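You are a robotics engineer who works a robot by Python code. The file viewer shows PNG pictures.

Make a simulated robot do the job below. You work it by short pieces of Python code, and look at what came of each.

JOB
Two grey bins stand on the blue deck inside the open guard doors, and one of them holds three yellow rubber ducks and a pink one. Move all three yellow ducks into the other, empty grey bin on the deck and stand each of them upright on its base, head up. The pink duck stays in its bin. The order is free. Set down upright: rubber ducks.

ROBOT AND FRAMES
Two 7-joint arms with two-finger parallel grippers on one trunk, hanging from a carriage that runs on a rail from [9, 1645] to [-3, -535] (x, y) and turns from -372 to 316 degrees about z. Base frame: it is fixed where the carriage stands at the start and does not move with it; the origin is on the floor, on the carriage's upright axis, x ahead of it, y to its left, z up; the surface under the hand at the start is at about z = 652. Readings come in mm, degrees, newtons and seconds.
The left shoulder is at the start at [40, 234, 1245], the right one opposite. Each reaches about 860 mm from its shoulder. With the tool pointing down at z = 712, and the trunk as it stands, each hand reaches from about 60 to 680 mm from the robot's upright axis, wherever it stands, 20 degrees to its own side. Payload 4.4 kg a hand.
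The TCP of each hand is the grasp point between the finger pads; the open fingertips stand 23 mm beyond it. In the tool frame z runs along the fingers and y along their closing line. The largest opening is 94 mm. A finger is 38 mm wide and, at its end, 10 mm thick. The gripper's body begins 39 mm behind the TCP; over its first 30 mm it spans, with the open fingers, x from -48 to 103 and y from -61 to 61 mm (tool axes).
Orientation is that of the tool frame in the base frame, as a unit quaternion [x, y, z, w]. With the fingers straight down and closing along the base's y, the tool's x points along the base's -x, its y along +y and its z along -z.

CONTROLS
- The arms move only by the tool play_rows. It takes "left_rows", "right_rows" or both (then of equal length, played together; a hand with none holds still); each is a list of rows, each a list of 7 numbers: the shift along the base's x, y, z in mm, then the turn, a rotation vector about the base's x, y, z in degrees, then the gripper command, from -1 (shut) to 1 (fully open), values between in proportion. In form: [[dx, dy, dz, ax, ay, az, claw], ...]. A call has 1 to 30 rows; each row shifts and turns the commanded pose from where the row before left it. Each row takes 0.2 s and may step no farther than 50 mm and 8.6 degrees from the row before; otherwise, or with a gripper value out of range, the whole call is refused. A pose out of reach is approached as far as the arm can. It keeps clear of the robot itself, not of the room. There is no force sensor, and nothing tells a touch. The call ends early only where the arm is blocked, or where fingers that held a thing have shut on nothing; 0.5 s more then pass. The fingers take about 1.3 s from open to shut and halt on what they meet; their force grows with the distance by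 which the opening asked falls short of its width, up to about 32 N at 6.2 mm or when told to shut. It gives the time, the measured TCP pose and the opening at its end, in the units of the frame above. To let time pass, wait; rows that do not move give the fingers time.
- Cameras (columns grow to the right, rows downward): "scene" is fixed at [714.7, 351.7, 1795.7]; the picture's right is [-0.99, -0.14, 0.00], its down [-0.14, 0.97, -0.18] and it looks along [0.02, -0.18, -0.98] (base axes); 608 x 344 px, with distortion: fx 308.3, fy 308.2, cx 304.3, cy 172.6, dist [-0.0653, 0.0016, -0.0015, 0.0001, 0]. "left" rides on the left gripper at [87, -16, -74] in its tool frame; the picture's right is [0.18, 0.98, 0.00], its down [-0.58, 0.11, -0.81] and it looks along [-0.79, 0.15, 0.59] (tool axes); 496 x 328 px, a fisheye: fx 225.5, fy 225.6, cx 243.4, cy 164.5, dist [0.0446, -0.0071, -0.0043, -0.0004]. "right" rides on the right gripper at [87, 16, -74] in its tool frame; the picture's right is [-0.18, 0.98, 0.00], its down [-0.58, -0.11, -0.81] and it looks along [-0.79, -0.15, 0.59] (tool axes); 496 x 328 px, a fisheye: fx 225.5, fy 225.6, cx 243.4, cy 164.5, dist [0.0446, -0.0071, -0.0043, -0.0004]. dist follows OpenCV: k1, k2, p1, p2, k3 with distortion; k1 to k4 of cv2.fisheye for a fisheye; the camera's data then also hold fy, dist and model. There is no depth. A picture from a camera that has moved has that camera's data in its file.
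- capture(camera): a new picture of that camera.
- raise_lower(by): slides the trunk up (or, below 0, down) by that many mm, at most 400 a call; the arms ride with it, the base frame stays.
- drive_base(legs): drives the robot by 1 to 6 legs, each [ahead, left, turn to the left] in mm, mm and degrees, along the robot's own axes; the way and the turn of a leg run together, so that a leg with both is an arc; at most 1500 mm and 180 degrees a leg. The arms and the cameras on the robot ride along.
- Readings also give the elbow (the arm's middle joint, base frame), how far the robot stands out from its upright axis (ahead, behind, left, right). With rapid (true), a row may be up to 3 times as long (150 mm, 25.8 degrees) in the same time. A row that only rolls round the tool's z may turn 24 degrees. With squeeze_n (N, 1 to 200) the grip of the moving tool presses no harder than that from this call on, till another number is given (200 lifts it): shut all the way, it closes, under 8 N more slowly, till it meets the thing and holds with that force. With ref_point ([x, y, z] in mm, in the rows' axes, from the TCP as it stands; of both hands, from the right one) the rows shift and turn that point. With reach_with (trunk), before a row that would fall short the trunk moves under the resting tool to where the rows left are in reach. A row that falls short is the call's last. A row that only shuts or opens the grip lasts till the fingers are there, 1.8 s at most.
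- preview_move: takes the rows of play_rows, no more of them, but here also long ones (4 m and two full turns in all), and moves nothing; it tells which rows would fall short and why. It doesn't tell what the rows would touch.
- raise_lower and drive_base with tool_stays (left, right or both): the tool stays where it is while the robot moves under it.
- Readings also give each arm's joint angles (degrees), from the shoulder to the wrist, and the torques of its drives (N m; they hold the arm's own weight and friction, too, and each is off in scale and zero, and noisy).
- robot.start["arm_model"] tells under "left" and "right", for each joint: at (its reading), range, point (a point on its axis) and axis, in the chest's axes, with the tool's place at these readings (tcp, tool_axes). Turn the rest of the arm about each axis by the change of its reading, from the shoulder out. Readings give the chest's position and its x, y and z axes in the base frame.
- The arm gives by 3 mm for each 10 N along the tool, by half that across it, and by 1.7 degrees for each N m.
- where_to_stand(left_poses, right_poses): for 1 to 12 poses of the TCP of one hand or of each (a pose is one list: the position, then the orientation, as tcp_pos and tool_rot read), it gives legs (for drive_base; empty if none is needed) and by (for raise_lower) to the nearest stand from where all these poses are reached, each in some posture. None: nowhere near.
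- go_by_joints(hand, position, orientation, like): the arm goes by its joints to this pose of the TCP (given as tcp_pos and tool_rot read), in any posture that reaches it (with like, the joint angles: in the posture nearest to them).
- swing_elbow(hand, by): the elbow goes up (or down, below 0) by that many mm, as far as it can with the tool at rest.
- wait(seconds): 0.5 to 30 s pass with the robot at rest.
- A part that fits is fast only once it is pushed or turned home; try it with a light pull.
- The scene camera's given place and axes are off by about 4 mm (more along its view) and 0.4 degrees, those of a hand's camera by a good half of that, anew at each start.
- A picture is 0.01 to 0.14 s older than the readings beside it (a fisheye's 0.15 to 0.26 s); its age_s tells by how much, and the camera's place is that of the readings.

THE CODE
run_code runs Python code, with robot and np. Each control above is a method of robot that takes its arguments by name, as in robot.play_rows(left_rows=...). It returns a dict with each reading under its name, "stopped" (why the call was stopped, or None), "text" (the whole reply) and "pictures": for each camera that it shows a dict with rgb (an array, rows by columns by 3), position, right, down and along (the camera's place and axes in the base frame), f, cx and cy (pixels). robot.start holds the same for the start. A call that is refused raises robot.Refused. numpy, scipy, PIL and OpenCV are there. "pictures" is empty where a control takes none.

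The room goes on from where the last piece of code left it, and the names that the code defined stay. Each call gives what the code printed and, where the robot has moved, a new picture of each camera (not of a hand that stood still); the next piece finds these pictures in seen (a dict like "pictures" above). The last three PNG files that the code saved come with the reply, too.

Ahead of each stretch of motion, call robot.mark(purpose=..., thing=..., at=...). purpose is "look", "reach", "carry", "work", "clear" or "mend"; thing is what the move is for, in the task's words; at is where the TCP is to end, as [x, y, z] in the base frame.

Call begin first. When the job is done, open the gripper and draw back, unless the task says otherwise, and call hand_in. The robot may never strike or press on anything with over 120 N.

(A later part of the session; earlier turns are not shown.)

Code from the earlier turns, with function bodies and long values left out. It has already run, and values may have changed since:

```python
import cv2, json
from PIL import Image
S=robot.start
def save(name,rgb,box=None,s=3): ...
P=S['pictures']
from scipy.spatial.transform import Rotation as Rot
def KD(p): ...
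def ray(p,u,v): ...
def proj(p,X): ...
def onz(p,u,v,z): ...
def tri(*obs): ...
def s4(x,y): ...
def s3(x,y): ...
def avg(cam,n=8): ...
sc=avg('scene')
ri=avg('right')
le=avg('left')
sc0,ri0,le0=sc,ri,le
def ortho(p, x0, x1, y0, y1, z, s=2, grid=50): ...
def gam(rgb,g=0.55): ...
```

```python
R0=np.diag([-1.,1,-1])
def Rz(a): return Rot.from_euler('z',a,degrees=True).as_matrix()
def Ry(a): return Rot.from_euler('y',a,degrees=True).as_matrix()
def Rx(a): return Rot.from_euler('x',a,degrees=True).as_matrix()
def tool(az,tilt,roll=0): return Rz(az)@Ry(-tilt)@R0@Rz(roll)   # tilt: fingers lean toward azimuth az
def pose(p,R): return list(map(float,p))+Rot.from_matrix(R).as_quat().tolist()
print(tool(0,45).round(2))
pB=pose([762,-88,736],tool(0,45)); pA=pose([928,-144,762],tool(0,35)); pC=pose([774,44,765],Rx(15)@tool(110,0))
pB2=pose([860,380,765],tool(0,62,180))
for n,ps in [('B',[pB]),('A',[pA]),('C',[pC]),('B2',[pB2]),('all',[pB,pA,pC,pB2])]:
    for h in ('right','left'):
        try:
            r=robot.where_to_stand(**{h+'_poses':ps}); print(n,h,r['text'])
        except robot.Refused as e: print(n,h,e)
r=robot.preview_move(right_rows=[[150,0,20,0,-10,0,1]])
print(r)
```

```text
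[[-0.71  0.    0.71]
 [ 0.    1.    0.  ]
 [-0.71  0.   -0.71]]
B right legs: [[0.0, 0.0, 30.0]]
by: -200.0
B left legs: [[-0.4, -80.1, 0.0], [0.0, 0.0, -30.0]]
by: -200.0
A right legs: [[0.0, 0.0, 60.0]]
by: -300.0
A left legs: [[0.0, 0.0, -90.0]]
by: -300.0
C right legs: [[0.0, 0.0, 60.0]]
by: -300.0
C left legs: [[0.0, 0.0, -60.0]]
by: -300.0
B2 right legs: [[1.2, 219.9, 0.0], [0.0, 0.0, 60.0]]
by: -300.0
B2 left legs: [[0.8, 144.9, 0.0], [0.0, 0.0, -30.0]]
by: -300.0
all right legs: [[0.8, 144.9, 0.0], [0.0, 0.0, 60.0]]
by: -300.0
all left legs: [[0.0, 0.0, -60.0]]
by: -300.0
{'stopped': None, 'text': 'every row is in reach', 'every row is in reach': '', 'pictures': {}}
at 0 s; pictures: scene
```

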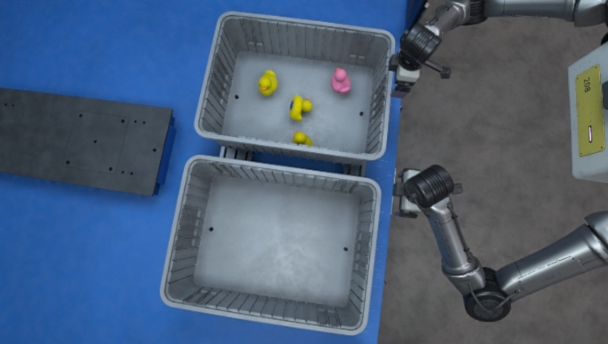

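```python
from scipy.optimize import least_squares
AM=S['arm_model']
def rotv(a,t):
    a=np.asarray(a,float);a=a/np.linalg.norm(a);K=np.array([[0,-a[2],a[1]],[a[2],0,-a[0]],[-a[1],a[0],0]]);t=np.radians(t)
    return np.eye(3)+np.sin(t)*K+(1-np.cos(t))*K@K
def fk(h,q,stand):
    m=AM[h];R=Rz(stand[1]);t=np.array([0,stand[0],stand[2]],float);pts=[];ax=[]
    for i in range(7):
        p=np.array(m['point'][i]);pts.append(R@p+t);ax.append(R@np.array(m['axis'][i]))
        Ri=rotv(m['axis'][i],q[i]-m['at'][i]); t=t+R@(p-Ri@p); R=R@Ri
    return R@np.array(m['tcp'])+t,R@np.array(m['tool_axes']).T,np.array(pts),np.array(ax)
def swivel(h,pts):
    s,e,w=pts[1],pts[3],pts[5];n=(w-s)/np.linalg.norm(w-s)
    dn=np.array([0,0,-1.]);dn=dn-n*(dn@n);dn/=np.linalg.norm(dn);out=np.cross(dn,n)*(1 if h=='right' else -1)
    v=e-s; return np.degrees(np.arctan2(v@out,v@dn))
def ik(h,p,R,stand,sw,q0=None):
    rg=np.array(AM[h]['range']);best=None
    for qq in ([q0] if q0 is not None else [[20,50,-40,50,50,-50,0],[20,50,-40,50,50,-50,120],[20,50,-40,50,50,-50,-120]]):
        def f(q):
            P_,R_,pts,_=fk(h,q,stand)
            return np.r_[P_-p,Rot.from_matrix(R_@R.T).as_rotvec()*300,0.1*(swivel(h,pts)-sw)]
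        r=least_squares(f,np.clip(qq,rg[:,0]+.1,rg[:,1]-.1),bounds=(rg[:,0],rg[:,1]),max_nfev=60)
        if best is None or r.cost<best.cost: best=r
        if r.cost<.01: break
    return best.x,np.linalg.norm(best.fun[:6])
def binpts(yc):
    out=[]
    for z in np.linspace(704,892,20):
        k=(z-704)/188
        for o in ([0] if z<890 else [0,10,22]):
            hx=264+k*11+o;hy=187+k*13+o
            for x in np.linspace(-hx,hx,60): out+= [[802+x,yc-hy,z],[802+x,yc+hy,z]]
            for y in np.linspace(-hy,hy,45): out+= [[802-hx,yc+y,z],[802+hx,yc+y,z]]
    return np.array(out)
BP=np.vstack([binpts(-99),binpts(401)])
def segd(a,b,Q=None):
    Q=BP if Q is None else Q
    d=b-a;t=np.clip((Q-a)@d/(d@d),0,1);return np.linalg.norm(Q-a-t[:,None]*d,axis=1).min()
def report(h,p,R,stand,sws=(0,45,90),q0=None):
    for sw in sws:
        q,e=ik(h,np.array(p,float),R,stand,sw,q0);_,_,pts,_=fk(h,q,stand)
        print('  sw',sw,'err %.1f'%e,q.round(),'elbow',pts[3].round(),'wrist',pts[5].round(),'axis-dist upper %.0f fore %.0f'%(segd(pts[1],pts[3]),segd(pts[3],pts[5])))
for h in ('right','left'):
    _,_,pts,_=fk(h,AM[h]['at'],(0,0,1245));print(h,swivel(h,pts))
    for j4 in (2,10,20,30,40,60,90): 
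        _,_,pts,_=fk(h,[0,0,0,j4,0,0,0],(0,0,1245));print(j4,np.linalg.norm(pts[5]-pts[1]).round(),end=';')
    print()
for st in [(0,75,1245),(0,75,1150)]:
    print(st)
    for n,p,R in [('B',[762,-88,736],tool(0,45)),('A',[928,-144,762],tool(0,40)),('C',[774,44,765],Rx(15)@tool(110,0)),('B2',[800,380,765],tool(30,62,180))]:
        print(n);report('right',p,R,st)
```

```text
right 47.61301737434833
2 701.0;10 703.0;20 700.0;30 692.0;40 679.0;60 638.0;90 540.0;
left 52.57655069073389
2 701.0;10 703.0;20 700.0;30 692.0;40 679.0;60 638.0;90 540.0;
(0, 75, 1245)
B
  sw 0 err 0.0 [  1.   9.  84.  81.   9. -46. -13.] elbow [326. -36. 880.] wrist [647. -88. 850.] axis-dist upper 179 fore 3
  sw 45 err 0.0 [-25.  19.  54.  81.   9. -41.  32.] elbow [ 344. -184.  923.] wrist [647. -88. 851.] axis-dist upper 165 fore 3
  sw 90 err 0.0 [-45.  39.  28.  81.   3. -37.  81.] elbow [ 431. -258. 1027.] wrist [647. -88. 851.] axis-dist upper 154 fore 44
A
  sw 0 err 0.0 [  4.  49.  85.  22.  14. -32. -21.] elbow [ 532.  -83. 1021.] wrist [ 824. -144.  886.] axis-dist upper 130 fore 120
  sw 45 err 0.0 [ -8.  52.  49.  22.  45. -28.  -5.] elbow [ 533. -110. 1031.] wrist [ 824. -144.  886.] axis-dist upper 139 fore 127
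  sw 90 err 0.0 [-15.  59.  11.  22.  79. -20.   5.] elbow [ 543. -123. 1053.] wrist [ 824. -144.  886.] axis-dist upper 162 fore 147
C
  sw 0 err 0.0 [  10.   28.   70.   64.   15.  -92. -107.] elbow [448. -13. 934.] wrist [774.   2. 921.] axis-dist upper 71 fore 39
  sw 45 err 0.0 [-12.  40.  43.  64.  51. -79. -86.] elbow [ 476. -123.  974.] wrist [774.   2. 921.] axis-dist upper 87 fore 72
  sw 90 err 0.0 [-29.  59.  16.  64.  85. -56. -76.] elbow [ 536. -166. 1069.] wrist [774.   2. 921.] axis-dist upper 177 fore 103
B2
  sw 0 err 0.0 [  30.   21.   32.   38.  -27.  -14. -151.] elbow [433. 126. 961.] wrist [676. 309. 841.] axis-dist upper 99 fore 16
  sw 45 err 0.0 [  27.   34.   -9.   38.  -29.  -21. -104.] elbow [480.  87. 980.] wrist [676. 309. 841.] axis-dist upper 92 fore 15
  sw 90 err 0.0 [ 37.  45. -59.  38. -18. -28. -70.] elbow [ 523.   88. 1028.] wrist [676. 309. 841.] axis-dist upper 136 fore 31
(0, 75, 1150)
B
  sw 0 err 0.2 [ 132.  147. -135.   97.   14.  -50.   60.] elbow [ 398. -282.  932.] wrist [648. -88. 851.] axis-dist upper 115 fore 2
  sw 45 err 0.1 [ 132.  147. -135.   97.   14.  -50.   60.] elbow [ 398. -282.  932.] wrist [647. -88. 851.] axis-dist upper 115 fore 2
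  sw 90 err 0.0 [ 123.  140. -140.   97.   13.  -47.   75.] elbow [ 431. -296.  981.] wrist [647. -88. 851.] axis-dist upper 116 fore 27
A
  sw 0 err 0.0 [  3.  42.  86.  53.   9. -55. -14.] elbow [504. -78. 891.] wrist [ 824. -144.  886.] axis-dist upper 2 fore 1
  sw 45 err 0.0 [-22.  47.  62.  53.  34. -48.  11.] elbow [ 500. -168.  925.] wrist [ 824. -144.  886.] axis-dist upper 34 fore 30
  sw 90 err 0.0 [-45.  59.  39.  53.  56. -33.  34.] elbow [ 528. -212. 1007.] wrist [ 824. -144.  886.] axis-dist upper 116 fore 107
C
  sw 0 err 0.0 [  10.   29.   70.   78.   16. -108. -102.] elbow [456. -12. 845.] wrist [774.   2. 921.] axis-dist upper 67 fore 0
  sw 45 err 0.0 [ 163.  137. -131.   78. -126.   90.  102.] elbow [ 485. -149.  898.] wrist [774.   2. 921.] axis-dist upper 21 fore 7
  sw 90 err 0.0 [ 133.  117. -144.   78.   86.  -63.  -67.] elbow [ 541. -203. 1024.] wrist [774.   2. 921.] axis-dist upper 133 fore 103
B2
  sw 0 err 0.0 [  26.   19.   34.   63.  -11.  -33. -167.] elbow [415. 112. 848.] wrist [676. 309. 841.] axis-dist upper 100 fore 2
  sw 45 err 0.0 [  19.   40.   -3.   63.   -8.  -38. -125.] elbow [498.  38. 887.] wrist [676. 309. 841.] axis-dist upper 9 fore 3
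  sw 90 err 0.0 [ 35.  58. -55.  63.  -2. -40. -85.] elbow [568.  34. 982.] wrist [676. 309. 841.] axis-dist upper 99 fore 6
at 0 s; pictures: none, as the robot has not moved
```

```python
from scipy.spatial.transform import Slerp
st=dict(S)
def upd(r,show=True):
    global st
    st={**st,**{k:v for k,v in r.items() if k!='pictures'}}
    if show:
        print('stopped',r['stopped'],'t',r.get('t'))
        for k in ('right_tcp_pos','right_tool_rot','right_gripper_width','right_joint angles','right_joint torques','right_elbow','robot x, y, heading','chest position'): print('  ',k,st[k])
        _,_,pts,_=fk('right',st['right_joint angles'],stand());print('   swivel %.0f'%swivel('right',pts),'wrist',pts[5].round(),'reach %.0f'%np.linalg.norm(pts[5]-pts[1]),'axis-dist upper %.0f fore %.0f'%(segd(pts[1],pts[3]),segd(pts[3],pts[5])))
    return r
def stand(): return (st['chest position'][1],st['robot x, y, heading'][2],st['chest position'][2])
def cur(): return np.array(st['right_tcp_pos'],float),Rot.from_quat(st['right_tool_rot']).as_matrix()
def claw(w): return float(np.clip(w/47.-1,-1,1))
def plan(wps,g0,g1=None,v=35,w=7,blend=40,start=None,ramp=2.0):
    """wps: [(p,R)...]; smooth path with rounded corners and eased ends -> rows, poses"""
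    p0,Rs=start or cur()
    Ps=[p0]+[np.array(p,float) for p,_ in wps];Rs=[Rs]+[R for _,R in wps]
    L=[0]
    for i in range(len(wps)):
        L.append(L[-1]+max(np.linalg.norm(Ps[i+1]-Ps[i])/v,np.degrees(Rot.from_matrix(Rs[i+1]@Rs[i].T).magnitude())/w,1e-3))
    L=np.array(L);sl=Slerp(L,Rot.from_matrix(np.array(Rs)));Ps=np.array(Ps)
    def at(s):
        h=min(blend/v,s,L[-1]-s);ss=np.clip(np.linspace(s-h,s+h,15),0,L[-1])
        return np.array([np.interp(ss,L,Ps[:,k]).mean() for k in range(3)]),sl(ss).mean().as_matrix()
    n=max(int(np.ceil(L[-1]+ramp)),2)
    k=np.arange(n)+.5;sp=np.minimum(1,np.minimum(k,n-k)/ramp);ss=np.cumsum(sp)/sp.sum()*L[-1]
    rows=[];poses=[];pp,RR=Ps[0],Rs[0]
    for i,s in enumerate(ss):
        p,R=at(min(s,L[-1]));g=g0 if g1 is None else (g1(i/(n-1)) if callable(g1) else g1)
        rows.append([*map(float,p-pp),*map(float,np.degrees(Rot.from_matrix(R@RR.T).as_rotvec())),g]);poses.append((p,R));pp,RR=p,R
    return rows,poses
def go(rows,**kw):
    for i in range(0,len(rows),30):
        r=robot.play_rows(right_rows=rows[i:i+30],**kw)
        if r['stopped']: break
    return upd(r)
pc,Rc=cur()
camT={k:Rc.T@(ri0[k]-(pc if k=='position' else 0)) for k in('position','right','down','along')}
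def vcam(p,R):
    c=dict(ri0)
    for k in camT: c[k]=R@camT[k]+(np.array(p) if k=='position' else 0)
    return c
for p in ([660,-70,985],[670,-100,975],[690,-110,965]):
    print(p,proj(vcam(p,R0),[[774,44,758],[735,80,740],[766,-88,728],[931,-144,756]]).round().tolist())
    rows,_=plan([(p,R0)],1);print(len(rows),robot.preview_move(right_rows=rows)['text'])
```

```text
[660, -70, 985] [[328.0, 77.0], [348.0, 49.0], [245.0, 73.0], [233.0, 152.0]]
7 every row is in reach
[670, -100, 975] [[349.0, 74.0], [369.0, 46.0], [262.0, 68.0], [246.0, 151.0]]
8 every row is in reach
[690, -110, 965] [[359.0, 66.0], [379.0, 37.0], [268.0, 59.0], [250.0, 148.0]]
8 every row is in reach
at 0 s; pictures: scene
```

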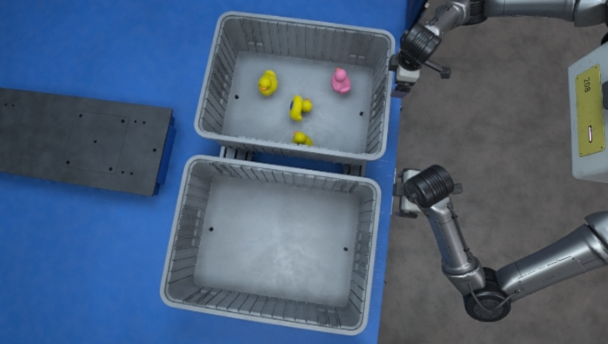

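```python
robot.mark(purpose='reach',thing='far yellow rubber duck',at=[928,-144,762])
rows,_=plan([([690,-112,970],R0)],1,v=40)
r=go(rows)
ri1=avg('right');sc1=avg('scene')
save('a.png',ri1['rgb'],(150,0,450,210),5)
```

```text
stopped None t 1.9
   right_tcp_pos [688.2, -112.0, 971.7]
   right_tool_rot [-0.001, 1.0, 0.0, 0.0]
   right_gripper_width 94.0
   right_joint angles [70.7, 8.5, -63.3, 45.7, 60.0, -92.6, 31.9]
   right_joint torques [24.53, -0.08, 4.76, 4.83, -0.05, 0.16, 0.17]
   right_elbow [399.1, -263.7, 1132.2]
   robot x, y, heading [-0.8, -1.1, 0.0]
   chest position [0.1, 0.8, 1244.4]
   swivel 61 wrist [ 689. -112. 1133.] reach 670 axis-dist upper 264 fore 241
at 2 s; pictures: scene, right, a.png
```

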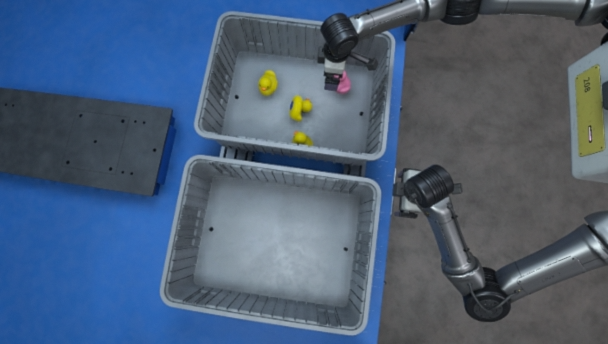

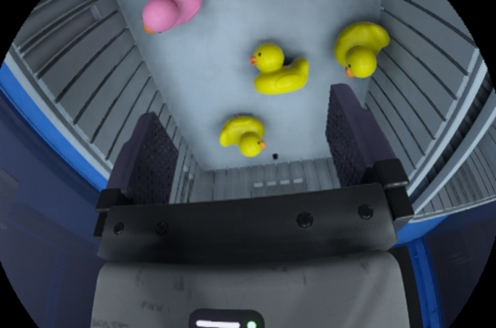

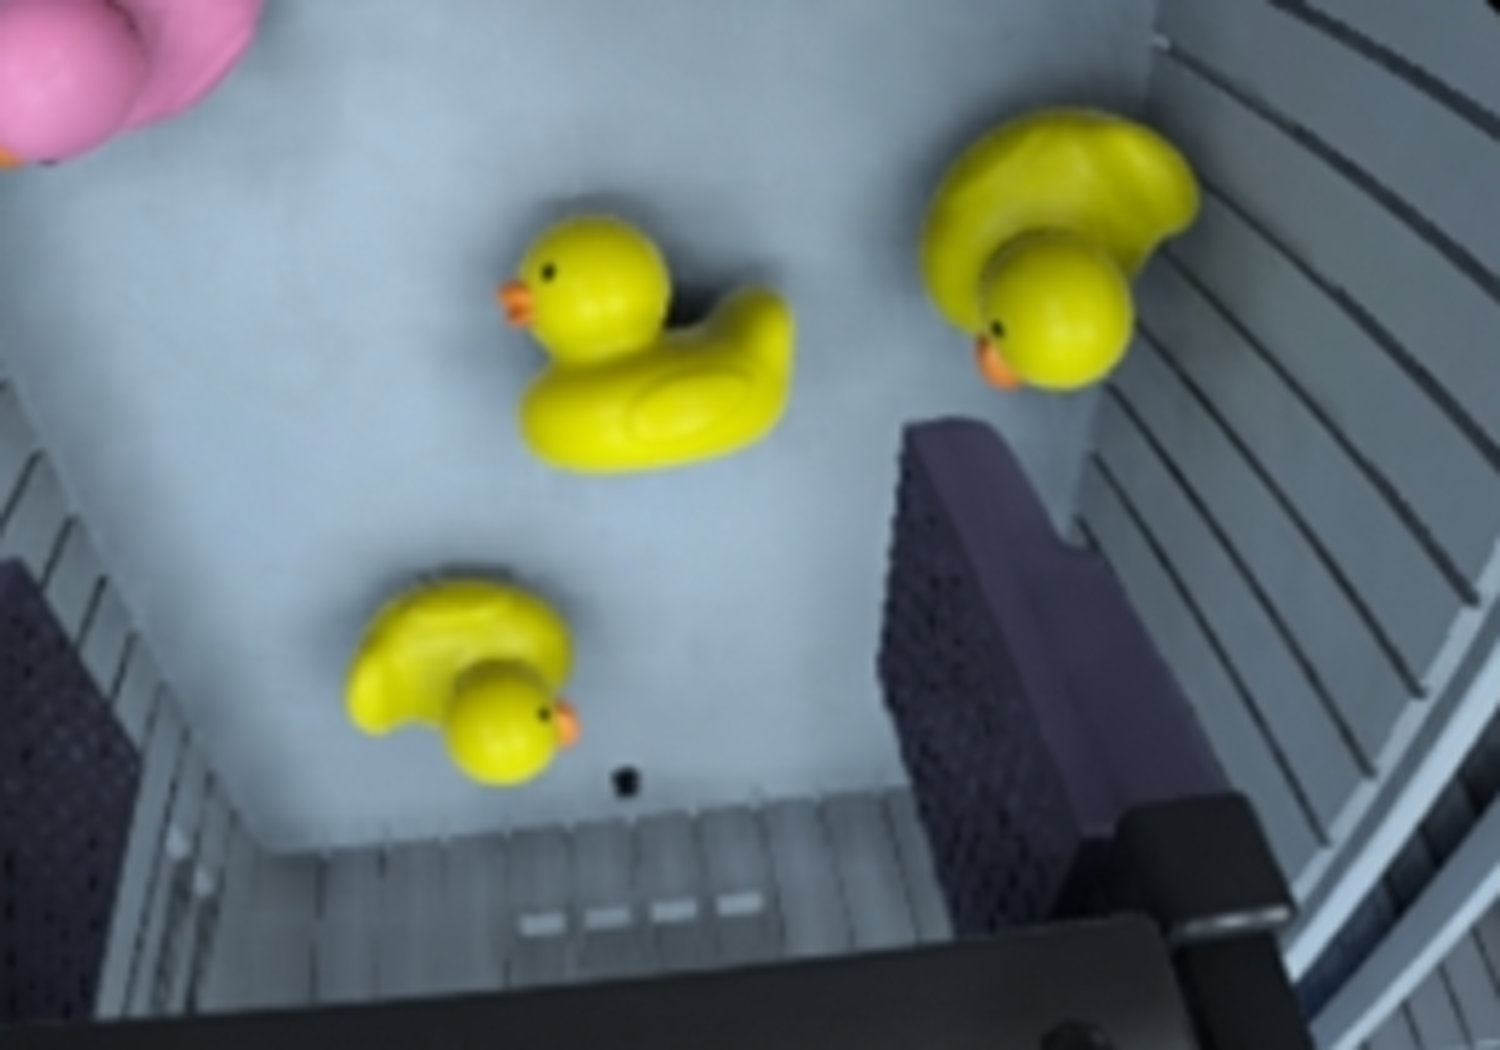

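```python
def s5(x,y): return (150+(x+.5)/5-.5,(y+.5)/5-.5)
def s8(x,y): return (180+(x+.5)/8-.5,85+(y+.5)/8-.5)
def s10(x,y): return (245+(x+.5)/10-.5,55+(y+.5)/10-.5)
print('hole',tri((sc0,*s4(346,387)),(ri0,*s8(800,864)),(ri1,*s5(626,781))))
print('B head',tri((sc0,*s10(617,510)),(ri0,*s8(799,446)),(ri1,*s5(595,288))), tri((ri0,*s8(799,446)),(ri1,*s5(595,288))))
print('B eye',tri((ri0,*s8(750,443)),(ri1,*s5(548,271))))
print('B beak',tri((sc0,*s10(627,443)),(ri0,*s8(708,461)),(ri1,*s5(515,303))))
print('B tail',tri((sc0,*s10(550,635)),(ri0,*s8(985,450)),(ri1,*s5(765,315))))
print('A head',tri((sc0,*s10(200,285)),(ri1,*s5(502,728))))
print('A beak',tri((sc0,*s10(187,342)),(ri1,*s5(567,723)),(ri0,*s8(738,857))))
print('A eye',tri((sc0,*s10(231,323)),(ri1,*s5(544,713)),(ri0,*s8(716,852))))
print('A tail',tri((sc0,*s10(250,175)),(ri1,*s5(370,700)),(ri0,*s8(503,825))))
print('C head',tri((sc0,*s10(550,826)),(ri1,*s5(1057,314))))
print('C beak',tri((sc0,*s10(510,780)),(ri1,*s5(995,368))))
for n,p,c,e,X in [('B',ri1,s5(595,288),s5(670,288),[766,-88,728]),('A',ri1,s5(502,728),s5(502,786),[931,-144,756]),('C',ri1,s5(1057,314),s5(1134,314),[774,44,758])]:
    a=np.arccos(ray(p,*c)[1]@ray(p,*e)[1]);print(n,'r',np.sin(a)*np.linalg.norm(p['position']-X))
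print('C tail',onz(ri1,*s5(1160,175),750),'floor edge',onz(ri1,*s5(1150,90),703),onz(ri1,*s5(1072,515),703))
Image.fromarray(ortho(ri1,720,860,-150,0,733,6,10)).save('a.png')
```

```text
hole (array([1038.7,  -99.6,  704. ]), [1.1, 2.0, 1.3])
B head (array([768.2, -88. , 726.9]), [0.3, 1.0, 1.2]) (array([766.8, -88. , 728.5]), [1.0, 1.0])
B eye (array([ 755.3, -101. ,  735.8]), [0.8, 0.8])
B beak (array([ 768. , -112.9,  729.2]), [0.8, 0.7, 1.3])
B tail (array([785.8, -36.8, 722.6]), [1.7, 1.7, 2.4])
A head (array([ 929.4, -142.3,  757.1]), [0.9, 0.9])
A beak (array([ 930.1, -119.1,  758.3]), [0.9, 1.4, 2.2])
A eye (array([ 914.5, -125.8,  764.9]), [1.2, 1.1, 1.8])
A tail (array([ 921.3, -196.1,  741.9]), [1.2, 1.5, 2.7])
C head (array([772.4,  46. , 760.9]), [1.9, 1.9])
C beak (array([790.1,  29.8, 758.9]), [0.3, 0.3])
B r 22.59219855222554
A r 22.601231827546002
C r 23.00909587715524
C tail [730.62025267  79.70074871 750.        ] floor edge [720.55564533  99.33858241 703.        ] [898.87986719  98.41805897 703.        ]
at 2 s; pictures: a.png
```

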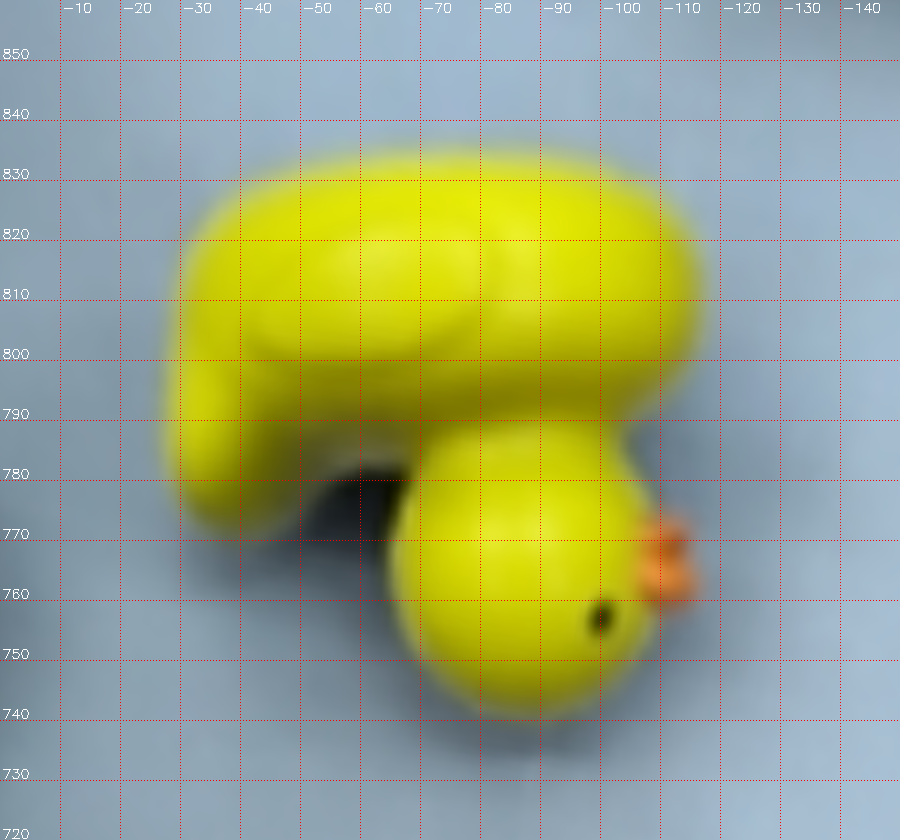

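```python
tc=vcam(np.zeros(3),np.eye(3))
def ony(u,v,y):
    o,d=ray(tc,u,v);return (o+d*(y-o[1])/d[1]).round(1)
print('pad corners',ony(*s5(905,425),47),ony(*s5(877,660),47),ony(*s5(1080,838),47),ony(*s5(950,935),47),ony(*s5(20,556),-47),ony(*s5(140,760),-47))
r=upd(robot.drive_base(legs=[[0,0,68]],tool_stays='right'))
print(r['text'])
```

```text
pad corners [23.1 47.  14.5] [-11.3  47.   15.9] [ 23.3  47.  -34.4] [-13.4  47.  -20.6] [ 21.1 -47.   18.3] [-14.2 -47.   17.2]
stopped None t 11.9
   right_tcp_pos [689.6, -106.0, 970.3]
   right_tool_rot [-0.003, 1.0, 0.0, 0.001]
   right_gripper_width 94.0
   right_joint angles [28.3, 119.0, -82.4, 105.7, 111.0, -37.7, 46.7]
   right_joint torques [-0.68, 18.88, 4.55, -2.22, 0.07, 0.1, 0.16]
   right_elbow [523.0, -241.0, 1384.5]
   robot x, y, heading [-4.4, 3.8, 68.8]
   chest position [0.1, 0.8, 1245.0]
   swivel 144 wrist [ 690. -102. 1133.] reach 474 axis-dist upper 435 fore 291
t: 11.9
left_tcp_pos: [-43.0, 507.1, 984.4]
left_tool_rot: [-0.563, 0.826, -0.001, 0.0]
left_gripper_width: 94.0
left_joint angles: [39.4, 38.1, -39.9, 115.4, 58.6, -115.1, 52.8]
left_joint torques: [17.43, 3.46, 11.2, 2.53, 0.17, 0.18, -0.24]
left_elbow: [-326.9, 404.2, 1025.0]
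right_tcp_pos: [689.6, -106.0, 970.3]
right_tool_rot: [-0.003, 1.0, 0.0, 0.001]
right_gripper_width: 94.0
right_joint angles: [28.3, 119.0, -82.4, 105.7, 111.0, -37.7, 46.7]
right_joint torques: [-0.68, 18.88, 4.55, -2.22, 0.07, 0.1, 0.16]
right_elbow: [523.0, -241.0, 1384.5]
trunk travel left (down, up): [-382.0, 388.0]
robot x, y, heading: [-4.4, 3.8, 68.8]
stands out: [512.0, 102.0, 531.0, 733.0]
chest position: [0.1, 0.8, 1245.0]
chest axes: [[0.3654, 0.9308, 0.0], [-0.9308, 0.3654, 0.0], [0.0, 0.0, 1.0]]
at 12 s; pictures: scene, right, left
```

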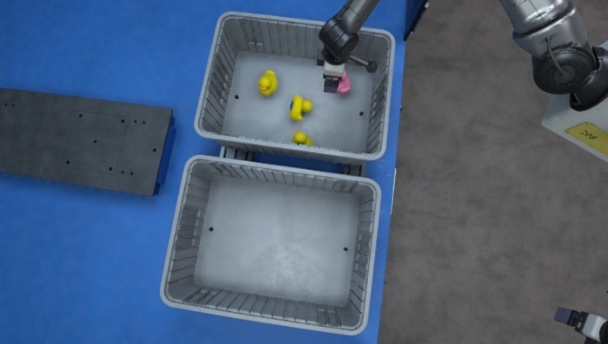

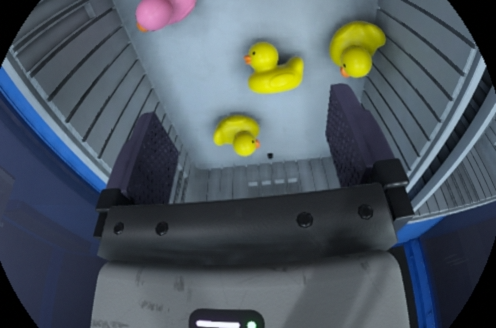

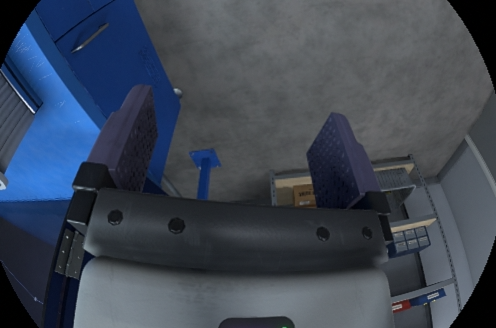

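```python
RG=np.array(AM['right']['range']);qs=np.array(AM['right']['at'])
def jac(q,sd):
    P_,R_,pts,ax=fk('right',q,sd)
    return P_,R_,pts,np.vstack([np.cross(ax,P_-pts).T/1000,ax.T])
def track(q,targets,k=0.,qr=None,sub=3):
    q=np.array(q,float);out=[]
    for p,R,sd in targets:
        for it in range(12):
            P_,R_,pts,J=jac(q,sd)
            e=np.r_[(p-P_)/1000,Rot.from_matrix(R@R_.T).as_rotvec()]*(1/(6-it) if it<5 else 1)
            Jp=J.T@np.linalg.inv(J@J.T+1e-5*np.eye(6));dq=np.degrees(Jp@e)
            if k and it<6: dq+=(np.eye(7)-Jp@J)@(k/6*(qr-q))
            q=np.clip(q+dq,RG[:,0],RG[:,1])
        P_,R_,pts,J=jac(q,sd);out.append((q.copy(),pts,np.linalg.norm(p-P_),np.degrees(Rot.from_matrix(R@R_.T).magnitude())))
    return out
t1=[(np.array([495.3,-115.4,975])*(1-s)+s*np.array([688.2,-112,971.7]),R0,(0,0,1245)) for s in np.linspace(0,1,9)[1:]]
t2=[(np.array([689,-110,971.]),R0,(0,a,1245)) for a in np.linspace(0,68.6,30)[1:]]
q1=[70.7, 8.5, -63.3, 45.7, 60.0, -92.6, 31.9]
print(q1,st['right_joint angles'])
for k,qr in [(0,qs),(.02,qs),(.1,qs),(.02,RG.mean(1)),(.1,RG.mean(1)),(.5,RG.mean(1))]:
    print(k,track(qs,t1,k,qr)[-1][0].round(),track(q1,t2,k,qr)[-1][0].round())
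```

```text
[70.7, 8.5, -63.3, 45.7, 60.0, -92.6, 31.9] [28.3, 119.0, -82.4, 105.7, 111.0, -37.7, 46.7]
0 [ 67.   6. -52.  46.  49. -97.  29.] [ 31. 119. -84. 106. 110. -39.  47.]
0.02 [ 67.   6. -52.  46.  49. -97.  29.] [ 31. 119. -84. 106. 110. -39.  47.]
0.1 [ 67.   6. -52.  46.  49. -97.  29.] [ 42. 119. -89. 106. 104. -44.  50.]
0.02 [ 66.   6. -49.  46.  47. -97.  29.] [ 23. 120. -81. 106. 115. -35.  44.]
0.1 [  64.    4.  -42.   46.   39. -100.   26.] [ -32.   40.   65.  106.   52. -115.   36.]
0.5 [  61.   -1.  -26.   46.   22. -103.   20.] [ -31.   39.   65.  106.   51. -115.   35.]
at 12 s; pictures: none, as the robot has not moved
```

```python
from scipy.spatial import cKDTree
KT=cKDTree(BP)
def boxpts(x,y,z,s=10):
    g=[np.linspace(a,b,max(2,int((b-a)/s)+1)) for a,b in (x,y,z)]
    return np.stack(np.meshgrid(*g),-1).reshape(-1,3)
GP=np.vstack([boxpts((-26,26),(-61,61),(-105,-39)),boxpts((-50,-24),(-20,20),(-105,-39)),boxpts((70,104),(2,30),(-92,-57)),boxpts((-19,19),(35,47),(-39,23)),boxpts((-19,19),(-47,-35),(-39,23))])
def sim(q,poses,sd,label='',v=True):
    o=track(q,[(p,R,sd) for p,R in poses]);m=np.full(5,1e9);mq=0;qp=np.array(q)
    for (qq,pts,e,ea),(p,R) in zip(o,poses):
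        s,el,w=pts[1],pts[3],pts[5];mid=el+(w-el)*.36
        G=GP@R.T+p
        m=np.minimum(m,[min(segd(s,el)-42,KT.query(el)[0]-72),min(segd(el,mid)-48,segd(mid,w)-30),KT.query(w)[0]-55,KT.query(G)[0].min(),G[:,2].min()-704])
        mq=max(mq,np.abs(qq-qp).max());qp=qq
    Q=np.array([x[0] for x in o])
    if v: print('%-9s n=%2d q'%(label,len(poses)),qq.round().astype(int),'sw %.0f reach %.0f'%(swivel('right',pts),np.linalg.norm(w-s)),'clr up/fore/wrist/grip/floor',m.round().astype(int),'err %.1f %.1f'%(max(x[2] for x in o),max(x[3] for x in o)),'dq %.0f'%mq,'lim %.0f'%np.minimum(Q-RG[:,0],RG[:,1]-Q).min(),'elb ymin %.0f'%min(x[1][3][1] for x in o))
    return qq
def tcp_for(head,R,h): return np.array(head,float)-R@np.array(h,float)
UP=np.array([0,0,1.])
hA=[5,-3,12];hB=[-5,3,13];hC=[6,3,12]
RA=tool(-4,25);RB=tool(-1,25);RC=tool(50,30)
gA=tcp_for([929.4,-142.3,757.5],RA,hA);gB=tcp_for([767.5,-88,727],RB,hB);gC=tcp_for([772.4,46,758],RC,hC)
def atz(p,z): return np.array([p[0],p[1],z])
def whole(zs,dy,azB,hB2,order='BC'):
    q=st['right_joint angles'];s0=cur();sd=stand();dz=sd[2]-zs
    def seg(wps,lab):
        nonlocal q,s0
        rows,ps=plan(wps,1,start=s0);q=sim(q,ps,sd,lab);s0=ps[-1]
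    pre=gA-RA[:,2]*50
    seg([(pre+UP*dz,RA)],'over A');sd=(sd[0],sd[1],zs);s0=(pre,RA)
    seg([(gA,RA)],'grasp A');seg([(atz(gA,1000),RA)],'lift A')
    sd=(sd[0]+dy,sd[1],zs);s0=(s0[0]+[0,dy,0],RA)
    RA2=tool(5,25);pA2=tcp_for([900,330,758],RA2,hA)
    seg([(atz(pA2,1000),RA2),(pA2,RA2)],'place A')
    seg([(pA2-RA2[:,2]*50,RA2),(atz(pA2,960)-[40,0,0],RA2),(atz(gB,960)-[25,0,0],RB),(gB-RB[:,2]*50,RB),(gB,RB)],'grasp B')
    RB2=tool(azB,84,180);pB2=tcp_for(hB2,RB2,hB)
    seg([(atz(gB,1000),RB),(atz(pB2,1000),RB2),(pB2,RB2)],'place B')
    seg([(atz(pB2,970),RB2),(atz(gC,970)-[20,25,0],RC),(gC-RC[:,2]*50,RC),(gC,RC)],'grasp C')
    RC2=tool(30,30);pC2=tcp_for([720,340,758],RC2,hC)
    seg([(atz(gC,1000)-[0,20,0],RC),(atz(pC2,1000),RC2),(pC2,RC2)],'place C')
for a in [(1150,200,90,[790,510,758]),(1150,200,50,[810,490,758]),(1150,200,-70,[740,300,758])]:
    print(a);whole(*a)
```

```text
(1150, 200, 90, [790, 510, 758])
over A    n= 9 q [ 31  96 -86  59 112 -27  36] sw 143 reach 641 clr up/fore/wrist/grip/floor [293 204 179 112 178] err 0.0 0.0 dq 8 lim 28 elb ymin -235
grasp A   n= 4 q [ 30  86 -88  43 126 -28  21] sw 145 reach 675 clr up/fore/wrist/grip/floor [145 136 111  93  38] err 0.0 0.0 dq 7 lim 38 elb ymin -181
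lift A    n= 9 q [ 35 109 -67  62 106 -50  31] sw 124 reach 634 clr up/fore/wrist/grip/floor [152 138 113  94  46] err 0.0 0.0 dq 5 lim 38 elb ymin -219
place A   n=17 q [ 30  65 -33  48  56 -56  45] sw 82 reach 665 clr up/fore/wrist/grip/floor [47 37 74 61 38] err 0.0 0.0 dq 8 lim 36 elb ymin -17
grasp B   n=27 q [  70  111 -142   79   69   -3   70] sw 159 reach 581 clr up/fore/wrist/grip/floor [51 43 75 39  4] err 0.0 0.0 dq 18 lim 5 elb ymin -121
place B   n=35 q [-66 122   8  65 103  74 172] sw 151 reach 623 clr up/fore/wrist/grip/floor [211 110 102  62  13] err 296.7 45.9 dq 17 lim 0 elb ymin -82
grasp C   n=37 q [-58 109 -53  82  93  46  40] sw -156 reach 571 clr up/fore/wrist/grip/floor [224  87  66   4  23] err 284.7 45.4 dq 9 lim 0 elb ymin 111
place C   n=25 q [-66 142 -25 100 151  27  28] sw -170 reach 501 clr up/fore/wrist/grip/floor [229  79  54   5  38] err 44.8 5.5 dq 14 lim 0 elb ymin 117
(1150, 200, 50, [810, 490, 758])
over A    n= 9 q [ 31  96 -86  59 112 -27  36] sw 143 reach 641 clr up/fore/wrist/grip/floor [293 204 179 112 178] err 0.0 0.0 dq 8 lim 28 elb ymin -235
grasp A   n= 4 q [ 30  86 -88  43 126 -28  21] sw 145 reach 675 clr up/fore/wrist/grip/floor [145 136 111  93  38] err 0.0 0.0 dq 7 lim 38 elb ymin -181
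lift A    n= 9 q [ 35 109 -67  62 106 -50  31] sw 124 reach 634 clr up/fore/wrist/grip/floor [152 138 113  94  46] err 0.0 0.0 dq 5 lim 38 elb ymin -219
place A   n=17 q [ 30  65 -33  48  56 -56  45] sw 82 reach 665 clr up/fore/wrist/grip/floor [47 37 74 61 38] err 0.0 0.0 dq 8 lim 36 elb ymin -17
grasp B   n=27 q [  70  111 -142   79   69   -3   70] sw 159 reach 581 clr up/fore/wrist/grip/floor [51 43 75 39  4] err 0.0 0.0 dq 18 lim 5 elb ymin -121
place B   n=38 q [-66 125  10  78 144  70 172] sw 150 reach 583 clr up/fore/wrist/grip/floor [211 110 107  56  13] err 260.7 24.0 dq 17 lim 0 elb ymin -82
grasp C   n=40 q [-39 106 -62  82  85  39  40] sw -167 reach 571 clr up/fore/wrist/grip/floor [236  84  59   4  23] err 247.5 22.8 dq 8 lim 0 elb ymin 75
place C   n=25 q [-66 142 -25 100 151  27  28] sw -170 reach 501 clr up/fore/wrist/grip/floor [242  79  54   5  38] err 28.2 4.0 dq 11 lim 0 elb ymin 80
(1150, 200, -70, [740, 300, 758])
over A    n= 9 q [ 31  96 -86  59 112 -27  36] sw 143 reach 641 clr up/fore/wrist/grip/floor [293 204 179 112 178] err 0.0 0.0 dq 8 lim 28 elb ymin -235
grasp A   n= 4 q [ 30  86 -88  43 126 -28  21] sw 145 reach 675 clr up/fore/wrist/grip/floor [145 136 111  93  38] err 0.0 0.0 dq 7 lim 38 elb ymin -181
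lift A    n= 9 q [ 35 109 -67  62 106 -50  31] sw 124 reach 634 clr up/fore/wrist/grip/floor [152 138 113  94  46] err 0.0 0.0 dq 5 lim 38 elb ymin -219
place A   n=17 q [ 30  65 -33  48  56 -56  45] sw 82 reach 665 clr up/fore/wrist/grip/floor [47 37 74 61 38] err 0.0 0.0 dq 8 lim 36 elb ymin -17
grasp B   n=27 q [  70  111 -142   79   69   -3   70] sw 159 reach 581 clr up/fore/wrist/grip/floor [51 43 75 39  4] err 0.0 0.0 dq 18 lim 5 elb ymin -121
place B   n=37 q [-66 144   0  68 -75  87 160] sw 166 reach 616 clr up/fore/wrist/grip/floor [211 110  94  60  12] err 215.4 26.8 dq 17 lim 0 elb ymin -82
grasp C   n=32 q [  86  116 -133   82  -46   19  131] sw 131 reach 571 clr up/fore/wrist/grip/floor [176  91  66   4  23] err 205.9 25.8 dq 9 lim 0 elb ymin -141
place C   n=25 q [-63 129 -17  99  -6 -22 171] sw 174 reach 502 clr up/fore/wrist/grip/floor [182  67  42   5  38] err 0.0 0.4 dq 15 lim 0 elb ymin -136
at 12 s; pictures: none, as the robot has not moved
```

```python
for sd in [(200,68.8,1150),(200,68.8,1245)]:
    print(sd,'pick');report('right',gB,RB,sd,(90,120),q0=[0,80,-40,70,90,-30,50])
    for az,hd in [(-90,[720,290,758]),(-45,[800,290,758]),(0,[860,400,758]),(45,[810,480,758]),(90,[720,510,758]),(135,[620,480,758]),(180,[600,380,758])]:
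        R=tool(az,84,180);p=tcp_for(hd,R,hB);print('az',az,p.round());seenq=[]
        for q0 in ([30,65,-50,50,60,-56,-90],[30,65,-50,50,60,56,-90],[30,65,-50,50,-60,56,0],[30,65,-50,50,-60,-56,0],[30,65,-50,50,140,-56,120],[30,65,-50,50,60,56,120]):
            q,e=ik('right',p,R,sd,130,q0)
            if e<1 and not any(np.abs(q-x).max()<10 for x in seenq):
                seenq.append(q);_,_,pts,_=fk('right',q,sd);print('     ',q.round(),'sw %.0f fore %.0f'%(swivel('right',pts),segd(pts[3],pts[5])))
```

```text
(200, 68.8, 1150) pick
  sw 90 err 0.7 [-66. 102. -51.  79. 110.  31.  69.] elbow [ 600.   72. 1154.] wrist [689. -90. 884.] axis-dist upper 261 fore 151
  sw 120 err 0.7 [-66. 102. -51.  79. 110.  31.  69.] elbow [ 600.   72. 1154.] wrist [689. -90. 884.] axis-dist upper 261 fore 151
az -90 [723. 302. 764.]
      [  64.   43. -132.   34.   88. -115.  -31.] sw 146 fore 83
      [ 38.  20.  41.  34.  92. 115. 109.] sw -14 fore 1
az -45 [793. 301. 764.]
      [  61.   57. -115.   61.   36. -101.  -36.] sw 130 fore 101
      [  61.   57. -115.   61. -144.  101.  144.] sw 130 fore 101
      [ 21.  50. -35.  61. 164. 106. 116.] sw 78 fore 8
az 0 [848. 403. 764.]
      [  60.   58. -113.   61.   -1.  -72.  -39.] sw 130 fore 94
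      [ 39.  59. -75.  61. 164.  70. 128.] sw 107 fore 53
az 45 [799. 473. 764.]
      [  53.   65. -104.   67.  -50.  -49.  -22.] sw 127 fore 59
      [ 44.  65. -91.  67. -54. -46. -25.] sw 120 fore 48
      [  56.   64. -109.   67.  131.   51.  159.] sw 130 fore 64
az 90 [717. 498. 764.]
      [  51.   65. -104.   61.   63.   50. -157.] sw 130 fore 48
      [  45.   65.  -92.   61.   57.   48. -154.] sw 124 fore 40
      [  51.   65. -104.   61. -117.  -50.   23.] sw 130 fore 48
      [  8.  51. -15.  61. 164. -38.  63.] sw 72 fore 3
az 135 [627. 469. 764.]
      [  53.   61. -105.   51.   21.   80. -138.] sw 130 fore 63
      [  53.   61. -105.   51. -159.  -80.   42.] sw 130 fore 63
      [ 25.  57. -46.  51. 164. -79.  60.] sw 92 fore 15
az 180 [612. 377. 764.]
(200, 68.8, 1245) pick
  sw 90 err 1.1 [  35.   80. -147.   63.  109.   26.   69.] elbow [ 583.   45. 1161.] wrist [689. -91. 883.] axis-dist upper 275 fore 148
  sw 120 err 1.2 [  35.   80. -147.   63.  109.   26.   69.] elbow [ 583.   45. 1161.] wrist [689. -91. 883.] axis-dist upper 274 fore 148
az -90 [723. 302. 764.]
az -45 [793. 301. 764.]
      [  45.   40. -104.   27.   33.  -87.  -40.] sw 130 fore 61
      [ 31.  37. -46.  27. 164.  89. 128.] sw 79 fore 39
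az 0 [848. 403. 764.]
      [  44.   41. -103.   27.   -5.  -58.  -33.] sw 130 fore 65
      [ 40.  41. -87.  27. 164.  58. 143.] sw 117 fore 61
az 45 [799. 473. 764.]
      [ 41.  49. -98.  40. -61. -48.  -6.] sw 130 fore 83
      [  16.   33.   -3.   39.   29.   22. -172.] sw 48 fore 11
      [ 36.  49. -87.  40. 112.  45. 172.] sw 121 fore 78
az 90 [717. 498. 764.]
      [  38.   46.  -94.   27.   55.   62. -145.] sw 130 fore 75
      [  38.   46.  -94.   27. -125.  -62.   35.] sw 130 fore 75
      [ 22.  39. -21.  27. 164. -56.  52.] sw 66 fore 45
az 135 [627. 469. 764.]
az 180 [612. 377. 764.]
at 12 s; pictures: none, as the robot has not moved
```

```python
def whole(zs,dy,azB,hB2,rollmid):
    q=st['right_joint angles'];s0=cur();sd=stand();dz=sd[2]-zs
    def seg(wps,lab,**k):
        nonlocal q,s0
        rows,ps=plan(wps,1,start=s0,**k);q=sim(q,ps,sd,lab);s0=ps[-1]
    pre=gA-RA[:,2]*50
    seg([(pre+UP*dz,RA)],'over A');sd=(sd[0],sd[1],zs);s0=(pre,RA)
    seg([(gA,RA)],'grasp A');seg([(atz(gA,995),RA)],'lift A')
    sd=(sd[0]+dy,sd[1],zs);s0=(s0[0]+[0,dy,0],RA)
    RA2=RA;pA2=tcp_for([890,320,758],RA2,hA)
    seg([(atz(pA2,995),RA2),(pA2,RA2)],'place A')
    seg([(pA2-RA2[:,2]*50,RA2),(atz(pA2,960)-[40,0,0],RA2),(atz(gC,960)-[20,25,0],RC),(gC-RC[:,2]*50,RC),(gC,RC)],'grasp C')
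    RC2=tool(20,30);pC2=tcp_for([740,325,758],RC2,hC)
    seg([(atz(gC,995)-[0,20,0],RC),(atz(pC2,995),RC2),(pC2,RC2)],'place C')
    seg([(pC2-RC2[:,2]*40,RC2),(atz(pC2,960)-[20,0,0],RC2),(atz(gB,960)-[25,0,0],RB),(gB-RB[:,2]*50,RB),(gB,RB)],'grasp B')
    RB2=tool(azB,84,180);pB2=tcp_for(hB2,RB2,hB)
    seg([(atz(gB,995)+[30,40,0],tool(0,45,rollmid*.5)),(atz(pB2,995)-[0,80,0],tool(azB,75,rollmid*1.8)),(atz(pB2,850),RB2),(pB2,RB2)],'place B')
    seg([(atz(pB2,970),RB2)],'clear')
for a in [(1150,250,0,[860,480,758],90),(1150,250,0,[860,480,758],-90),(1170,300,0,[865,480,758],-90),(1170,300,0,[865,480,758],90)]:
    print(a);whole(*a)
```

```text
(1150, 250, 0, [860, 480, 758], 90)
over A    n= 9 q [ 31  96 -86  59 112 -27  36] sw 143 reach 641 clr up/fore/wrist/grip/floor [293 204 179 112 178] err 0.0 0.0 dq 8 lim 28 elb ymin -235
grasp A   n= 4 q [ 30  86 -88  43 126 -28  21] sw 145 reach 675 clr up/fore/wrist/grip/floor [145 136 111  93  38] err 0.0 0.0 dq 7 lim 38 elb ymin -181
lift A    n= 9 q [ 35 108 -68  62 106 -49  31] sw 124 reach 634 clr up/fore/wrist/grip/floor [152 138 113  94  46] err 0.0 0.0 dq 5 lim 39 elb ymin -218
place A   n=15 q [ 22  74 -40  57  63 -53  61] sw 99 reach 645 clr up/fore/wrist/grip/floor [82 60 74 55 38] err 0.0 0.0 dq 7 lim 39 elb ymin 33
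grasp C   n=23 q [  99  125 -133   77  121  -30  -49] sw 117 reach 588 clr up/fore/wrist/grip/floor [89 67 66  4 38] err 0.0 0.0 dq 16 lim 12 elb ymin -123
place C   n=24 q [ 22  93 -68 100  39 -36  94] sw 128 reach 501 clr up/fore/wrist/grip/floor [146  52  40   5  38] err 0.0 0.0 dq 17 lim 13 elb ymin -116
grasp B   n=26 q [  86  120 -146   72  111  -11   15] sw 146 reach 604 clr up/fore/wrist/grip/floor [174  56  41  33   4] err 0.0 0.0 dq 19 lim 1 elb ymin -96
place B   n=34 q [-66 120  29  83 164  90 153] sw 129 reach 567 clr up/fore/wrist/grip/floor [182  95  95  47  12] err 339.9 42.4 dq 44 lim 0 elb ymin -77
clear     n= 8 q [-66 108  42  91 164  83 122] sw 114 reach 538 clr up/fore/wrist/grip/floor [220 121  96  47  23] err 330.3 41.5 dq 6 lim 0 elb ymin 201
(1150, 250, 0, [860, 480, 758], -90)
over A    n= 9 q [ 31  96 -86  59 112 -27  36] sw 143 reach 641 clr up/fore/wrist/grip/floor [293 204 179 112 178] err 0.0 0.0 dq 8 lim 28 elb ymin -235
grasp A   n= 4 q [ 30  86 -88  43 126 -28  21] sw 145 reach 675 clr up/fore/wrist/grip/floor [145 136 111  93  38] err 0.0 0.0 dq 7 lim 38 elb ymin -181
lift A    n= 9 q [ 35 108 -68  62 106 -49  31] sw 124 reach 634 clr up/fore/wrist/grip/floor [152 138 113  94  46] err 0.0 0.0 dq 5 lim 39 elb ymin -218
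place A   n=15 q [ 22  74 -40  57  63 -53  61] sw 99 reach 645 clr up/fore/wrist/grip/floor [82 60 74 55 38] err 0.0 0.0 dq 7 lim 39 elb ymin 33
grasp C   n=23 q [  99  125 -133   77  121  -30  -49] sw 117 reach 588 clr up/fore/wrist/grip/floor [89 67 66  4 38] err 0.0 0.0 dq 16 lim 12 elb ymin -123
place C   n=24 q [ 22  93 -68 100  39 -36  94] sw 128 reach 501 clr up/fore/wrist/grip/floor [146  52  40   5  38] err 0.0 0.0 dq 17 lim 13 elb ymin -116
grasp B   n=26 q [  86  120 -146   72  111  -11   15] sw 146 reach 604 clr up/fore/wrist/grip/floor [174  56  41  33   4] err 0.0 0.0 dq 19 lim 1 elb ymin -96
place B   n=34 q [ -66  132    8   82  164   76 -172] sw 154 reach 570 clr up/fore/wrist/grip/floor [185  74  49  47  12] err 282.6 50.8 dq 25 lim 0 elb ymin -74
clear     n= 8 q [ -61  147  -23   97  164   60 -172] sw -174 reach 512 clr up/fore/wrist/grip/floor [265  89  64  47  23] err 270.6 50.2 dq 7 lim 0 elb ymin 334
(1170, 300, 0, [865, 480, 758], -90)
over A    n= 9 q [ 31  93 -87  56 114 -26  34] sw 144 reach 647 clr up/fore/wrist/grip/floor [279 191 166 106 158] err 0.0 0.0 dq 8 lim 28 elb ymin -235
grasp A   n= 4 q [ 28  82 -88  38 131 -28  17] sw 147 reach 682 clr up/fore/wrist/grip/floor [145 136 111  93  38] err 0.0 0.0 dq 7 lim 33 elb ymin -174
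lift A    n= 9 q [ 36 107 -70  61 106 -47  32] sw 126 reach 634 clr up/fore/wrist/grip/floor [153 138 113  94  46] err 0.0 0.0 dq 6 lim 35 elb ymin -216
place A   n=14 q [ 22  79 -55  57  73 -42  62] sw 115 reach 644 clr up/fore/wrist/grip/floor [125  81  74  55  38] err 0.0 0.0 dq 6 lim 40 elb ymin 85
grasp C   n=23 q [ 108  129 -134   68  121  -38  -59] sw 111 reach 616 clr up/fore/wrist/grip/floor [128  82  66   4  38] err 0.0 0.0 dq 17 lim 10 elb ymin -82
place C   n=24 q [ 33  95 -87  99  31 -30 102] sw 136 reach 504 clr up/fore/wrist/grip/floor [135  58  40   5  38] err 0.0 0.0 dq 20 lim 11 elb ymin -76
grasp B   n=26 q [  21   85 -147   60   98   38   83] sw -140 reach 638 clr up/fore/wrist/grip/floor [150  61  41  33   4] err 0.1 0.0 dq 9 lim 0 elb ymin 42
place B   n=34 q [ -66  127    8   82  164   79 -172] sw 152 reach 569 clr up/fore/wrist/grip/floor [164  83  58  47  12] err 291.3 48.6 dq 25 lim 0 elb ymin 55
clear     n= 8 q [ -61  146  -23   99  164   64 -172] sw -174 reach 504 clr up/fore/wrist/grip/floor [277  83  58  47  23] err 278.9 47.8 dq 7 lim 0 elb ymin 355
(1170, 300, 0, [865, 480, 758], 90)
over A    n= 9 q [ 31  93 -87  56 114 -26  34] sw 144 reach 647 clr up/fore/wrist/grip/floor [279 191 166 106 158] err 0.0 0.0 dq 8 lim 28 elb ymin -235
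grasp A   n= 4 q [ 28  82 -88  38 131 -28  17] sw 147 reach 682 clr up/fore/wrist/grip/floor [145 136 111  93  38] err 0.0 0.0 dq 7 lim 33 elb ymin -174
lift A    n= 9 q [ 36 107 -70  61 106 -47  32] sw 126 reach 634 clr up/fore/wrist/grip/floor [153 138 113  94  46] err 0.0 0.0 dq 6 lim 35 elb ymin -216
place A   n=14 q [ 22  79 -55  57  73 -42  62] sw 115 reach 644 clr up/fore/wrist/grip/floor [125  81  74  55  38] err 0.0 0.0 dq 6 lim 40 elb ymin 85
grasp C   n=23 q [ 108  129 -134   68  121  -38  -59] sw 111 reach 616 clr up/fore/wrist/grip/floor [128  82  66   4  38] err 0.0 0.0 dq 17 lim 10 elb ymin -82
place C   n=24 q [ 33  95 -87  99  31 -30 102] sw 136 reach 504 clr up/fore/wrist/grip/floor [135  58  40   5  38] err 0.0 0.0 dq 20 lim 11 elb ymin -76
grasp B   n=26 q [  21   85 -147   60   98   38   83] sw -140 reach 638 clr up/fore/wrist/grip/floor [150  61  41  33   4] err 0.1 0.0 dq 9 lim 0 elb ymin 42
place B   n=34 q [ 19  52 -36  58 145  62 118] sw 82 reach 643 clr up/fore/wrist/grip/floor [-20  -7  55  47  12] err 64.2 24.7 dq 14 lim 0 elb ymin 46
clear     n= 8 q [ 13  71 -23  89 164  74  98] sw 84 reach 544 clr up/fore/wrist/grip/floor [-15  -2  56  47  23] err 3.6 1.3 dq 6 lim 0 elb ymin 181
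at 12 s; pictures: none, as the robot has not moved
```

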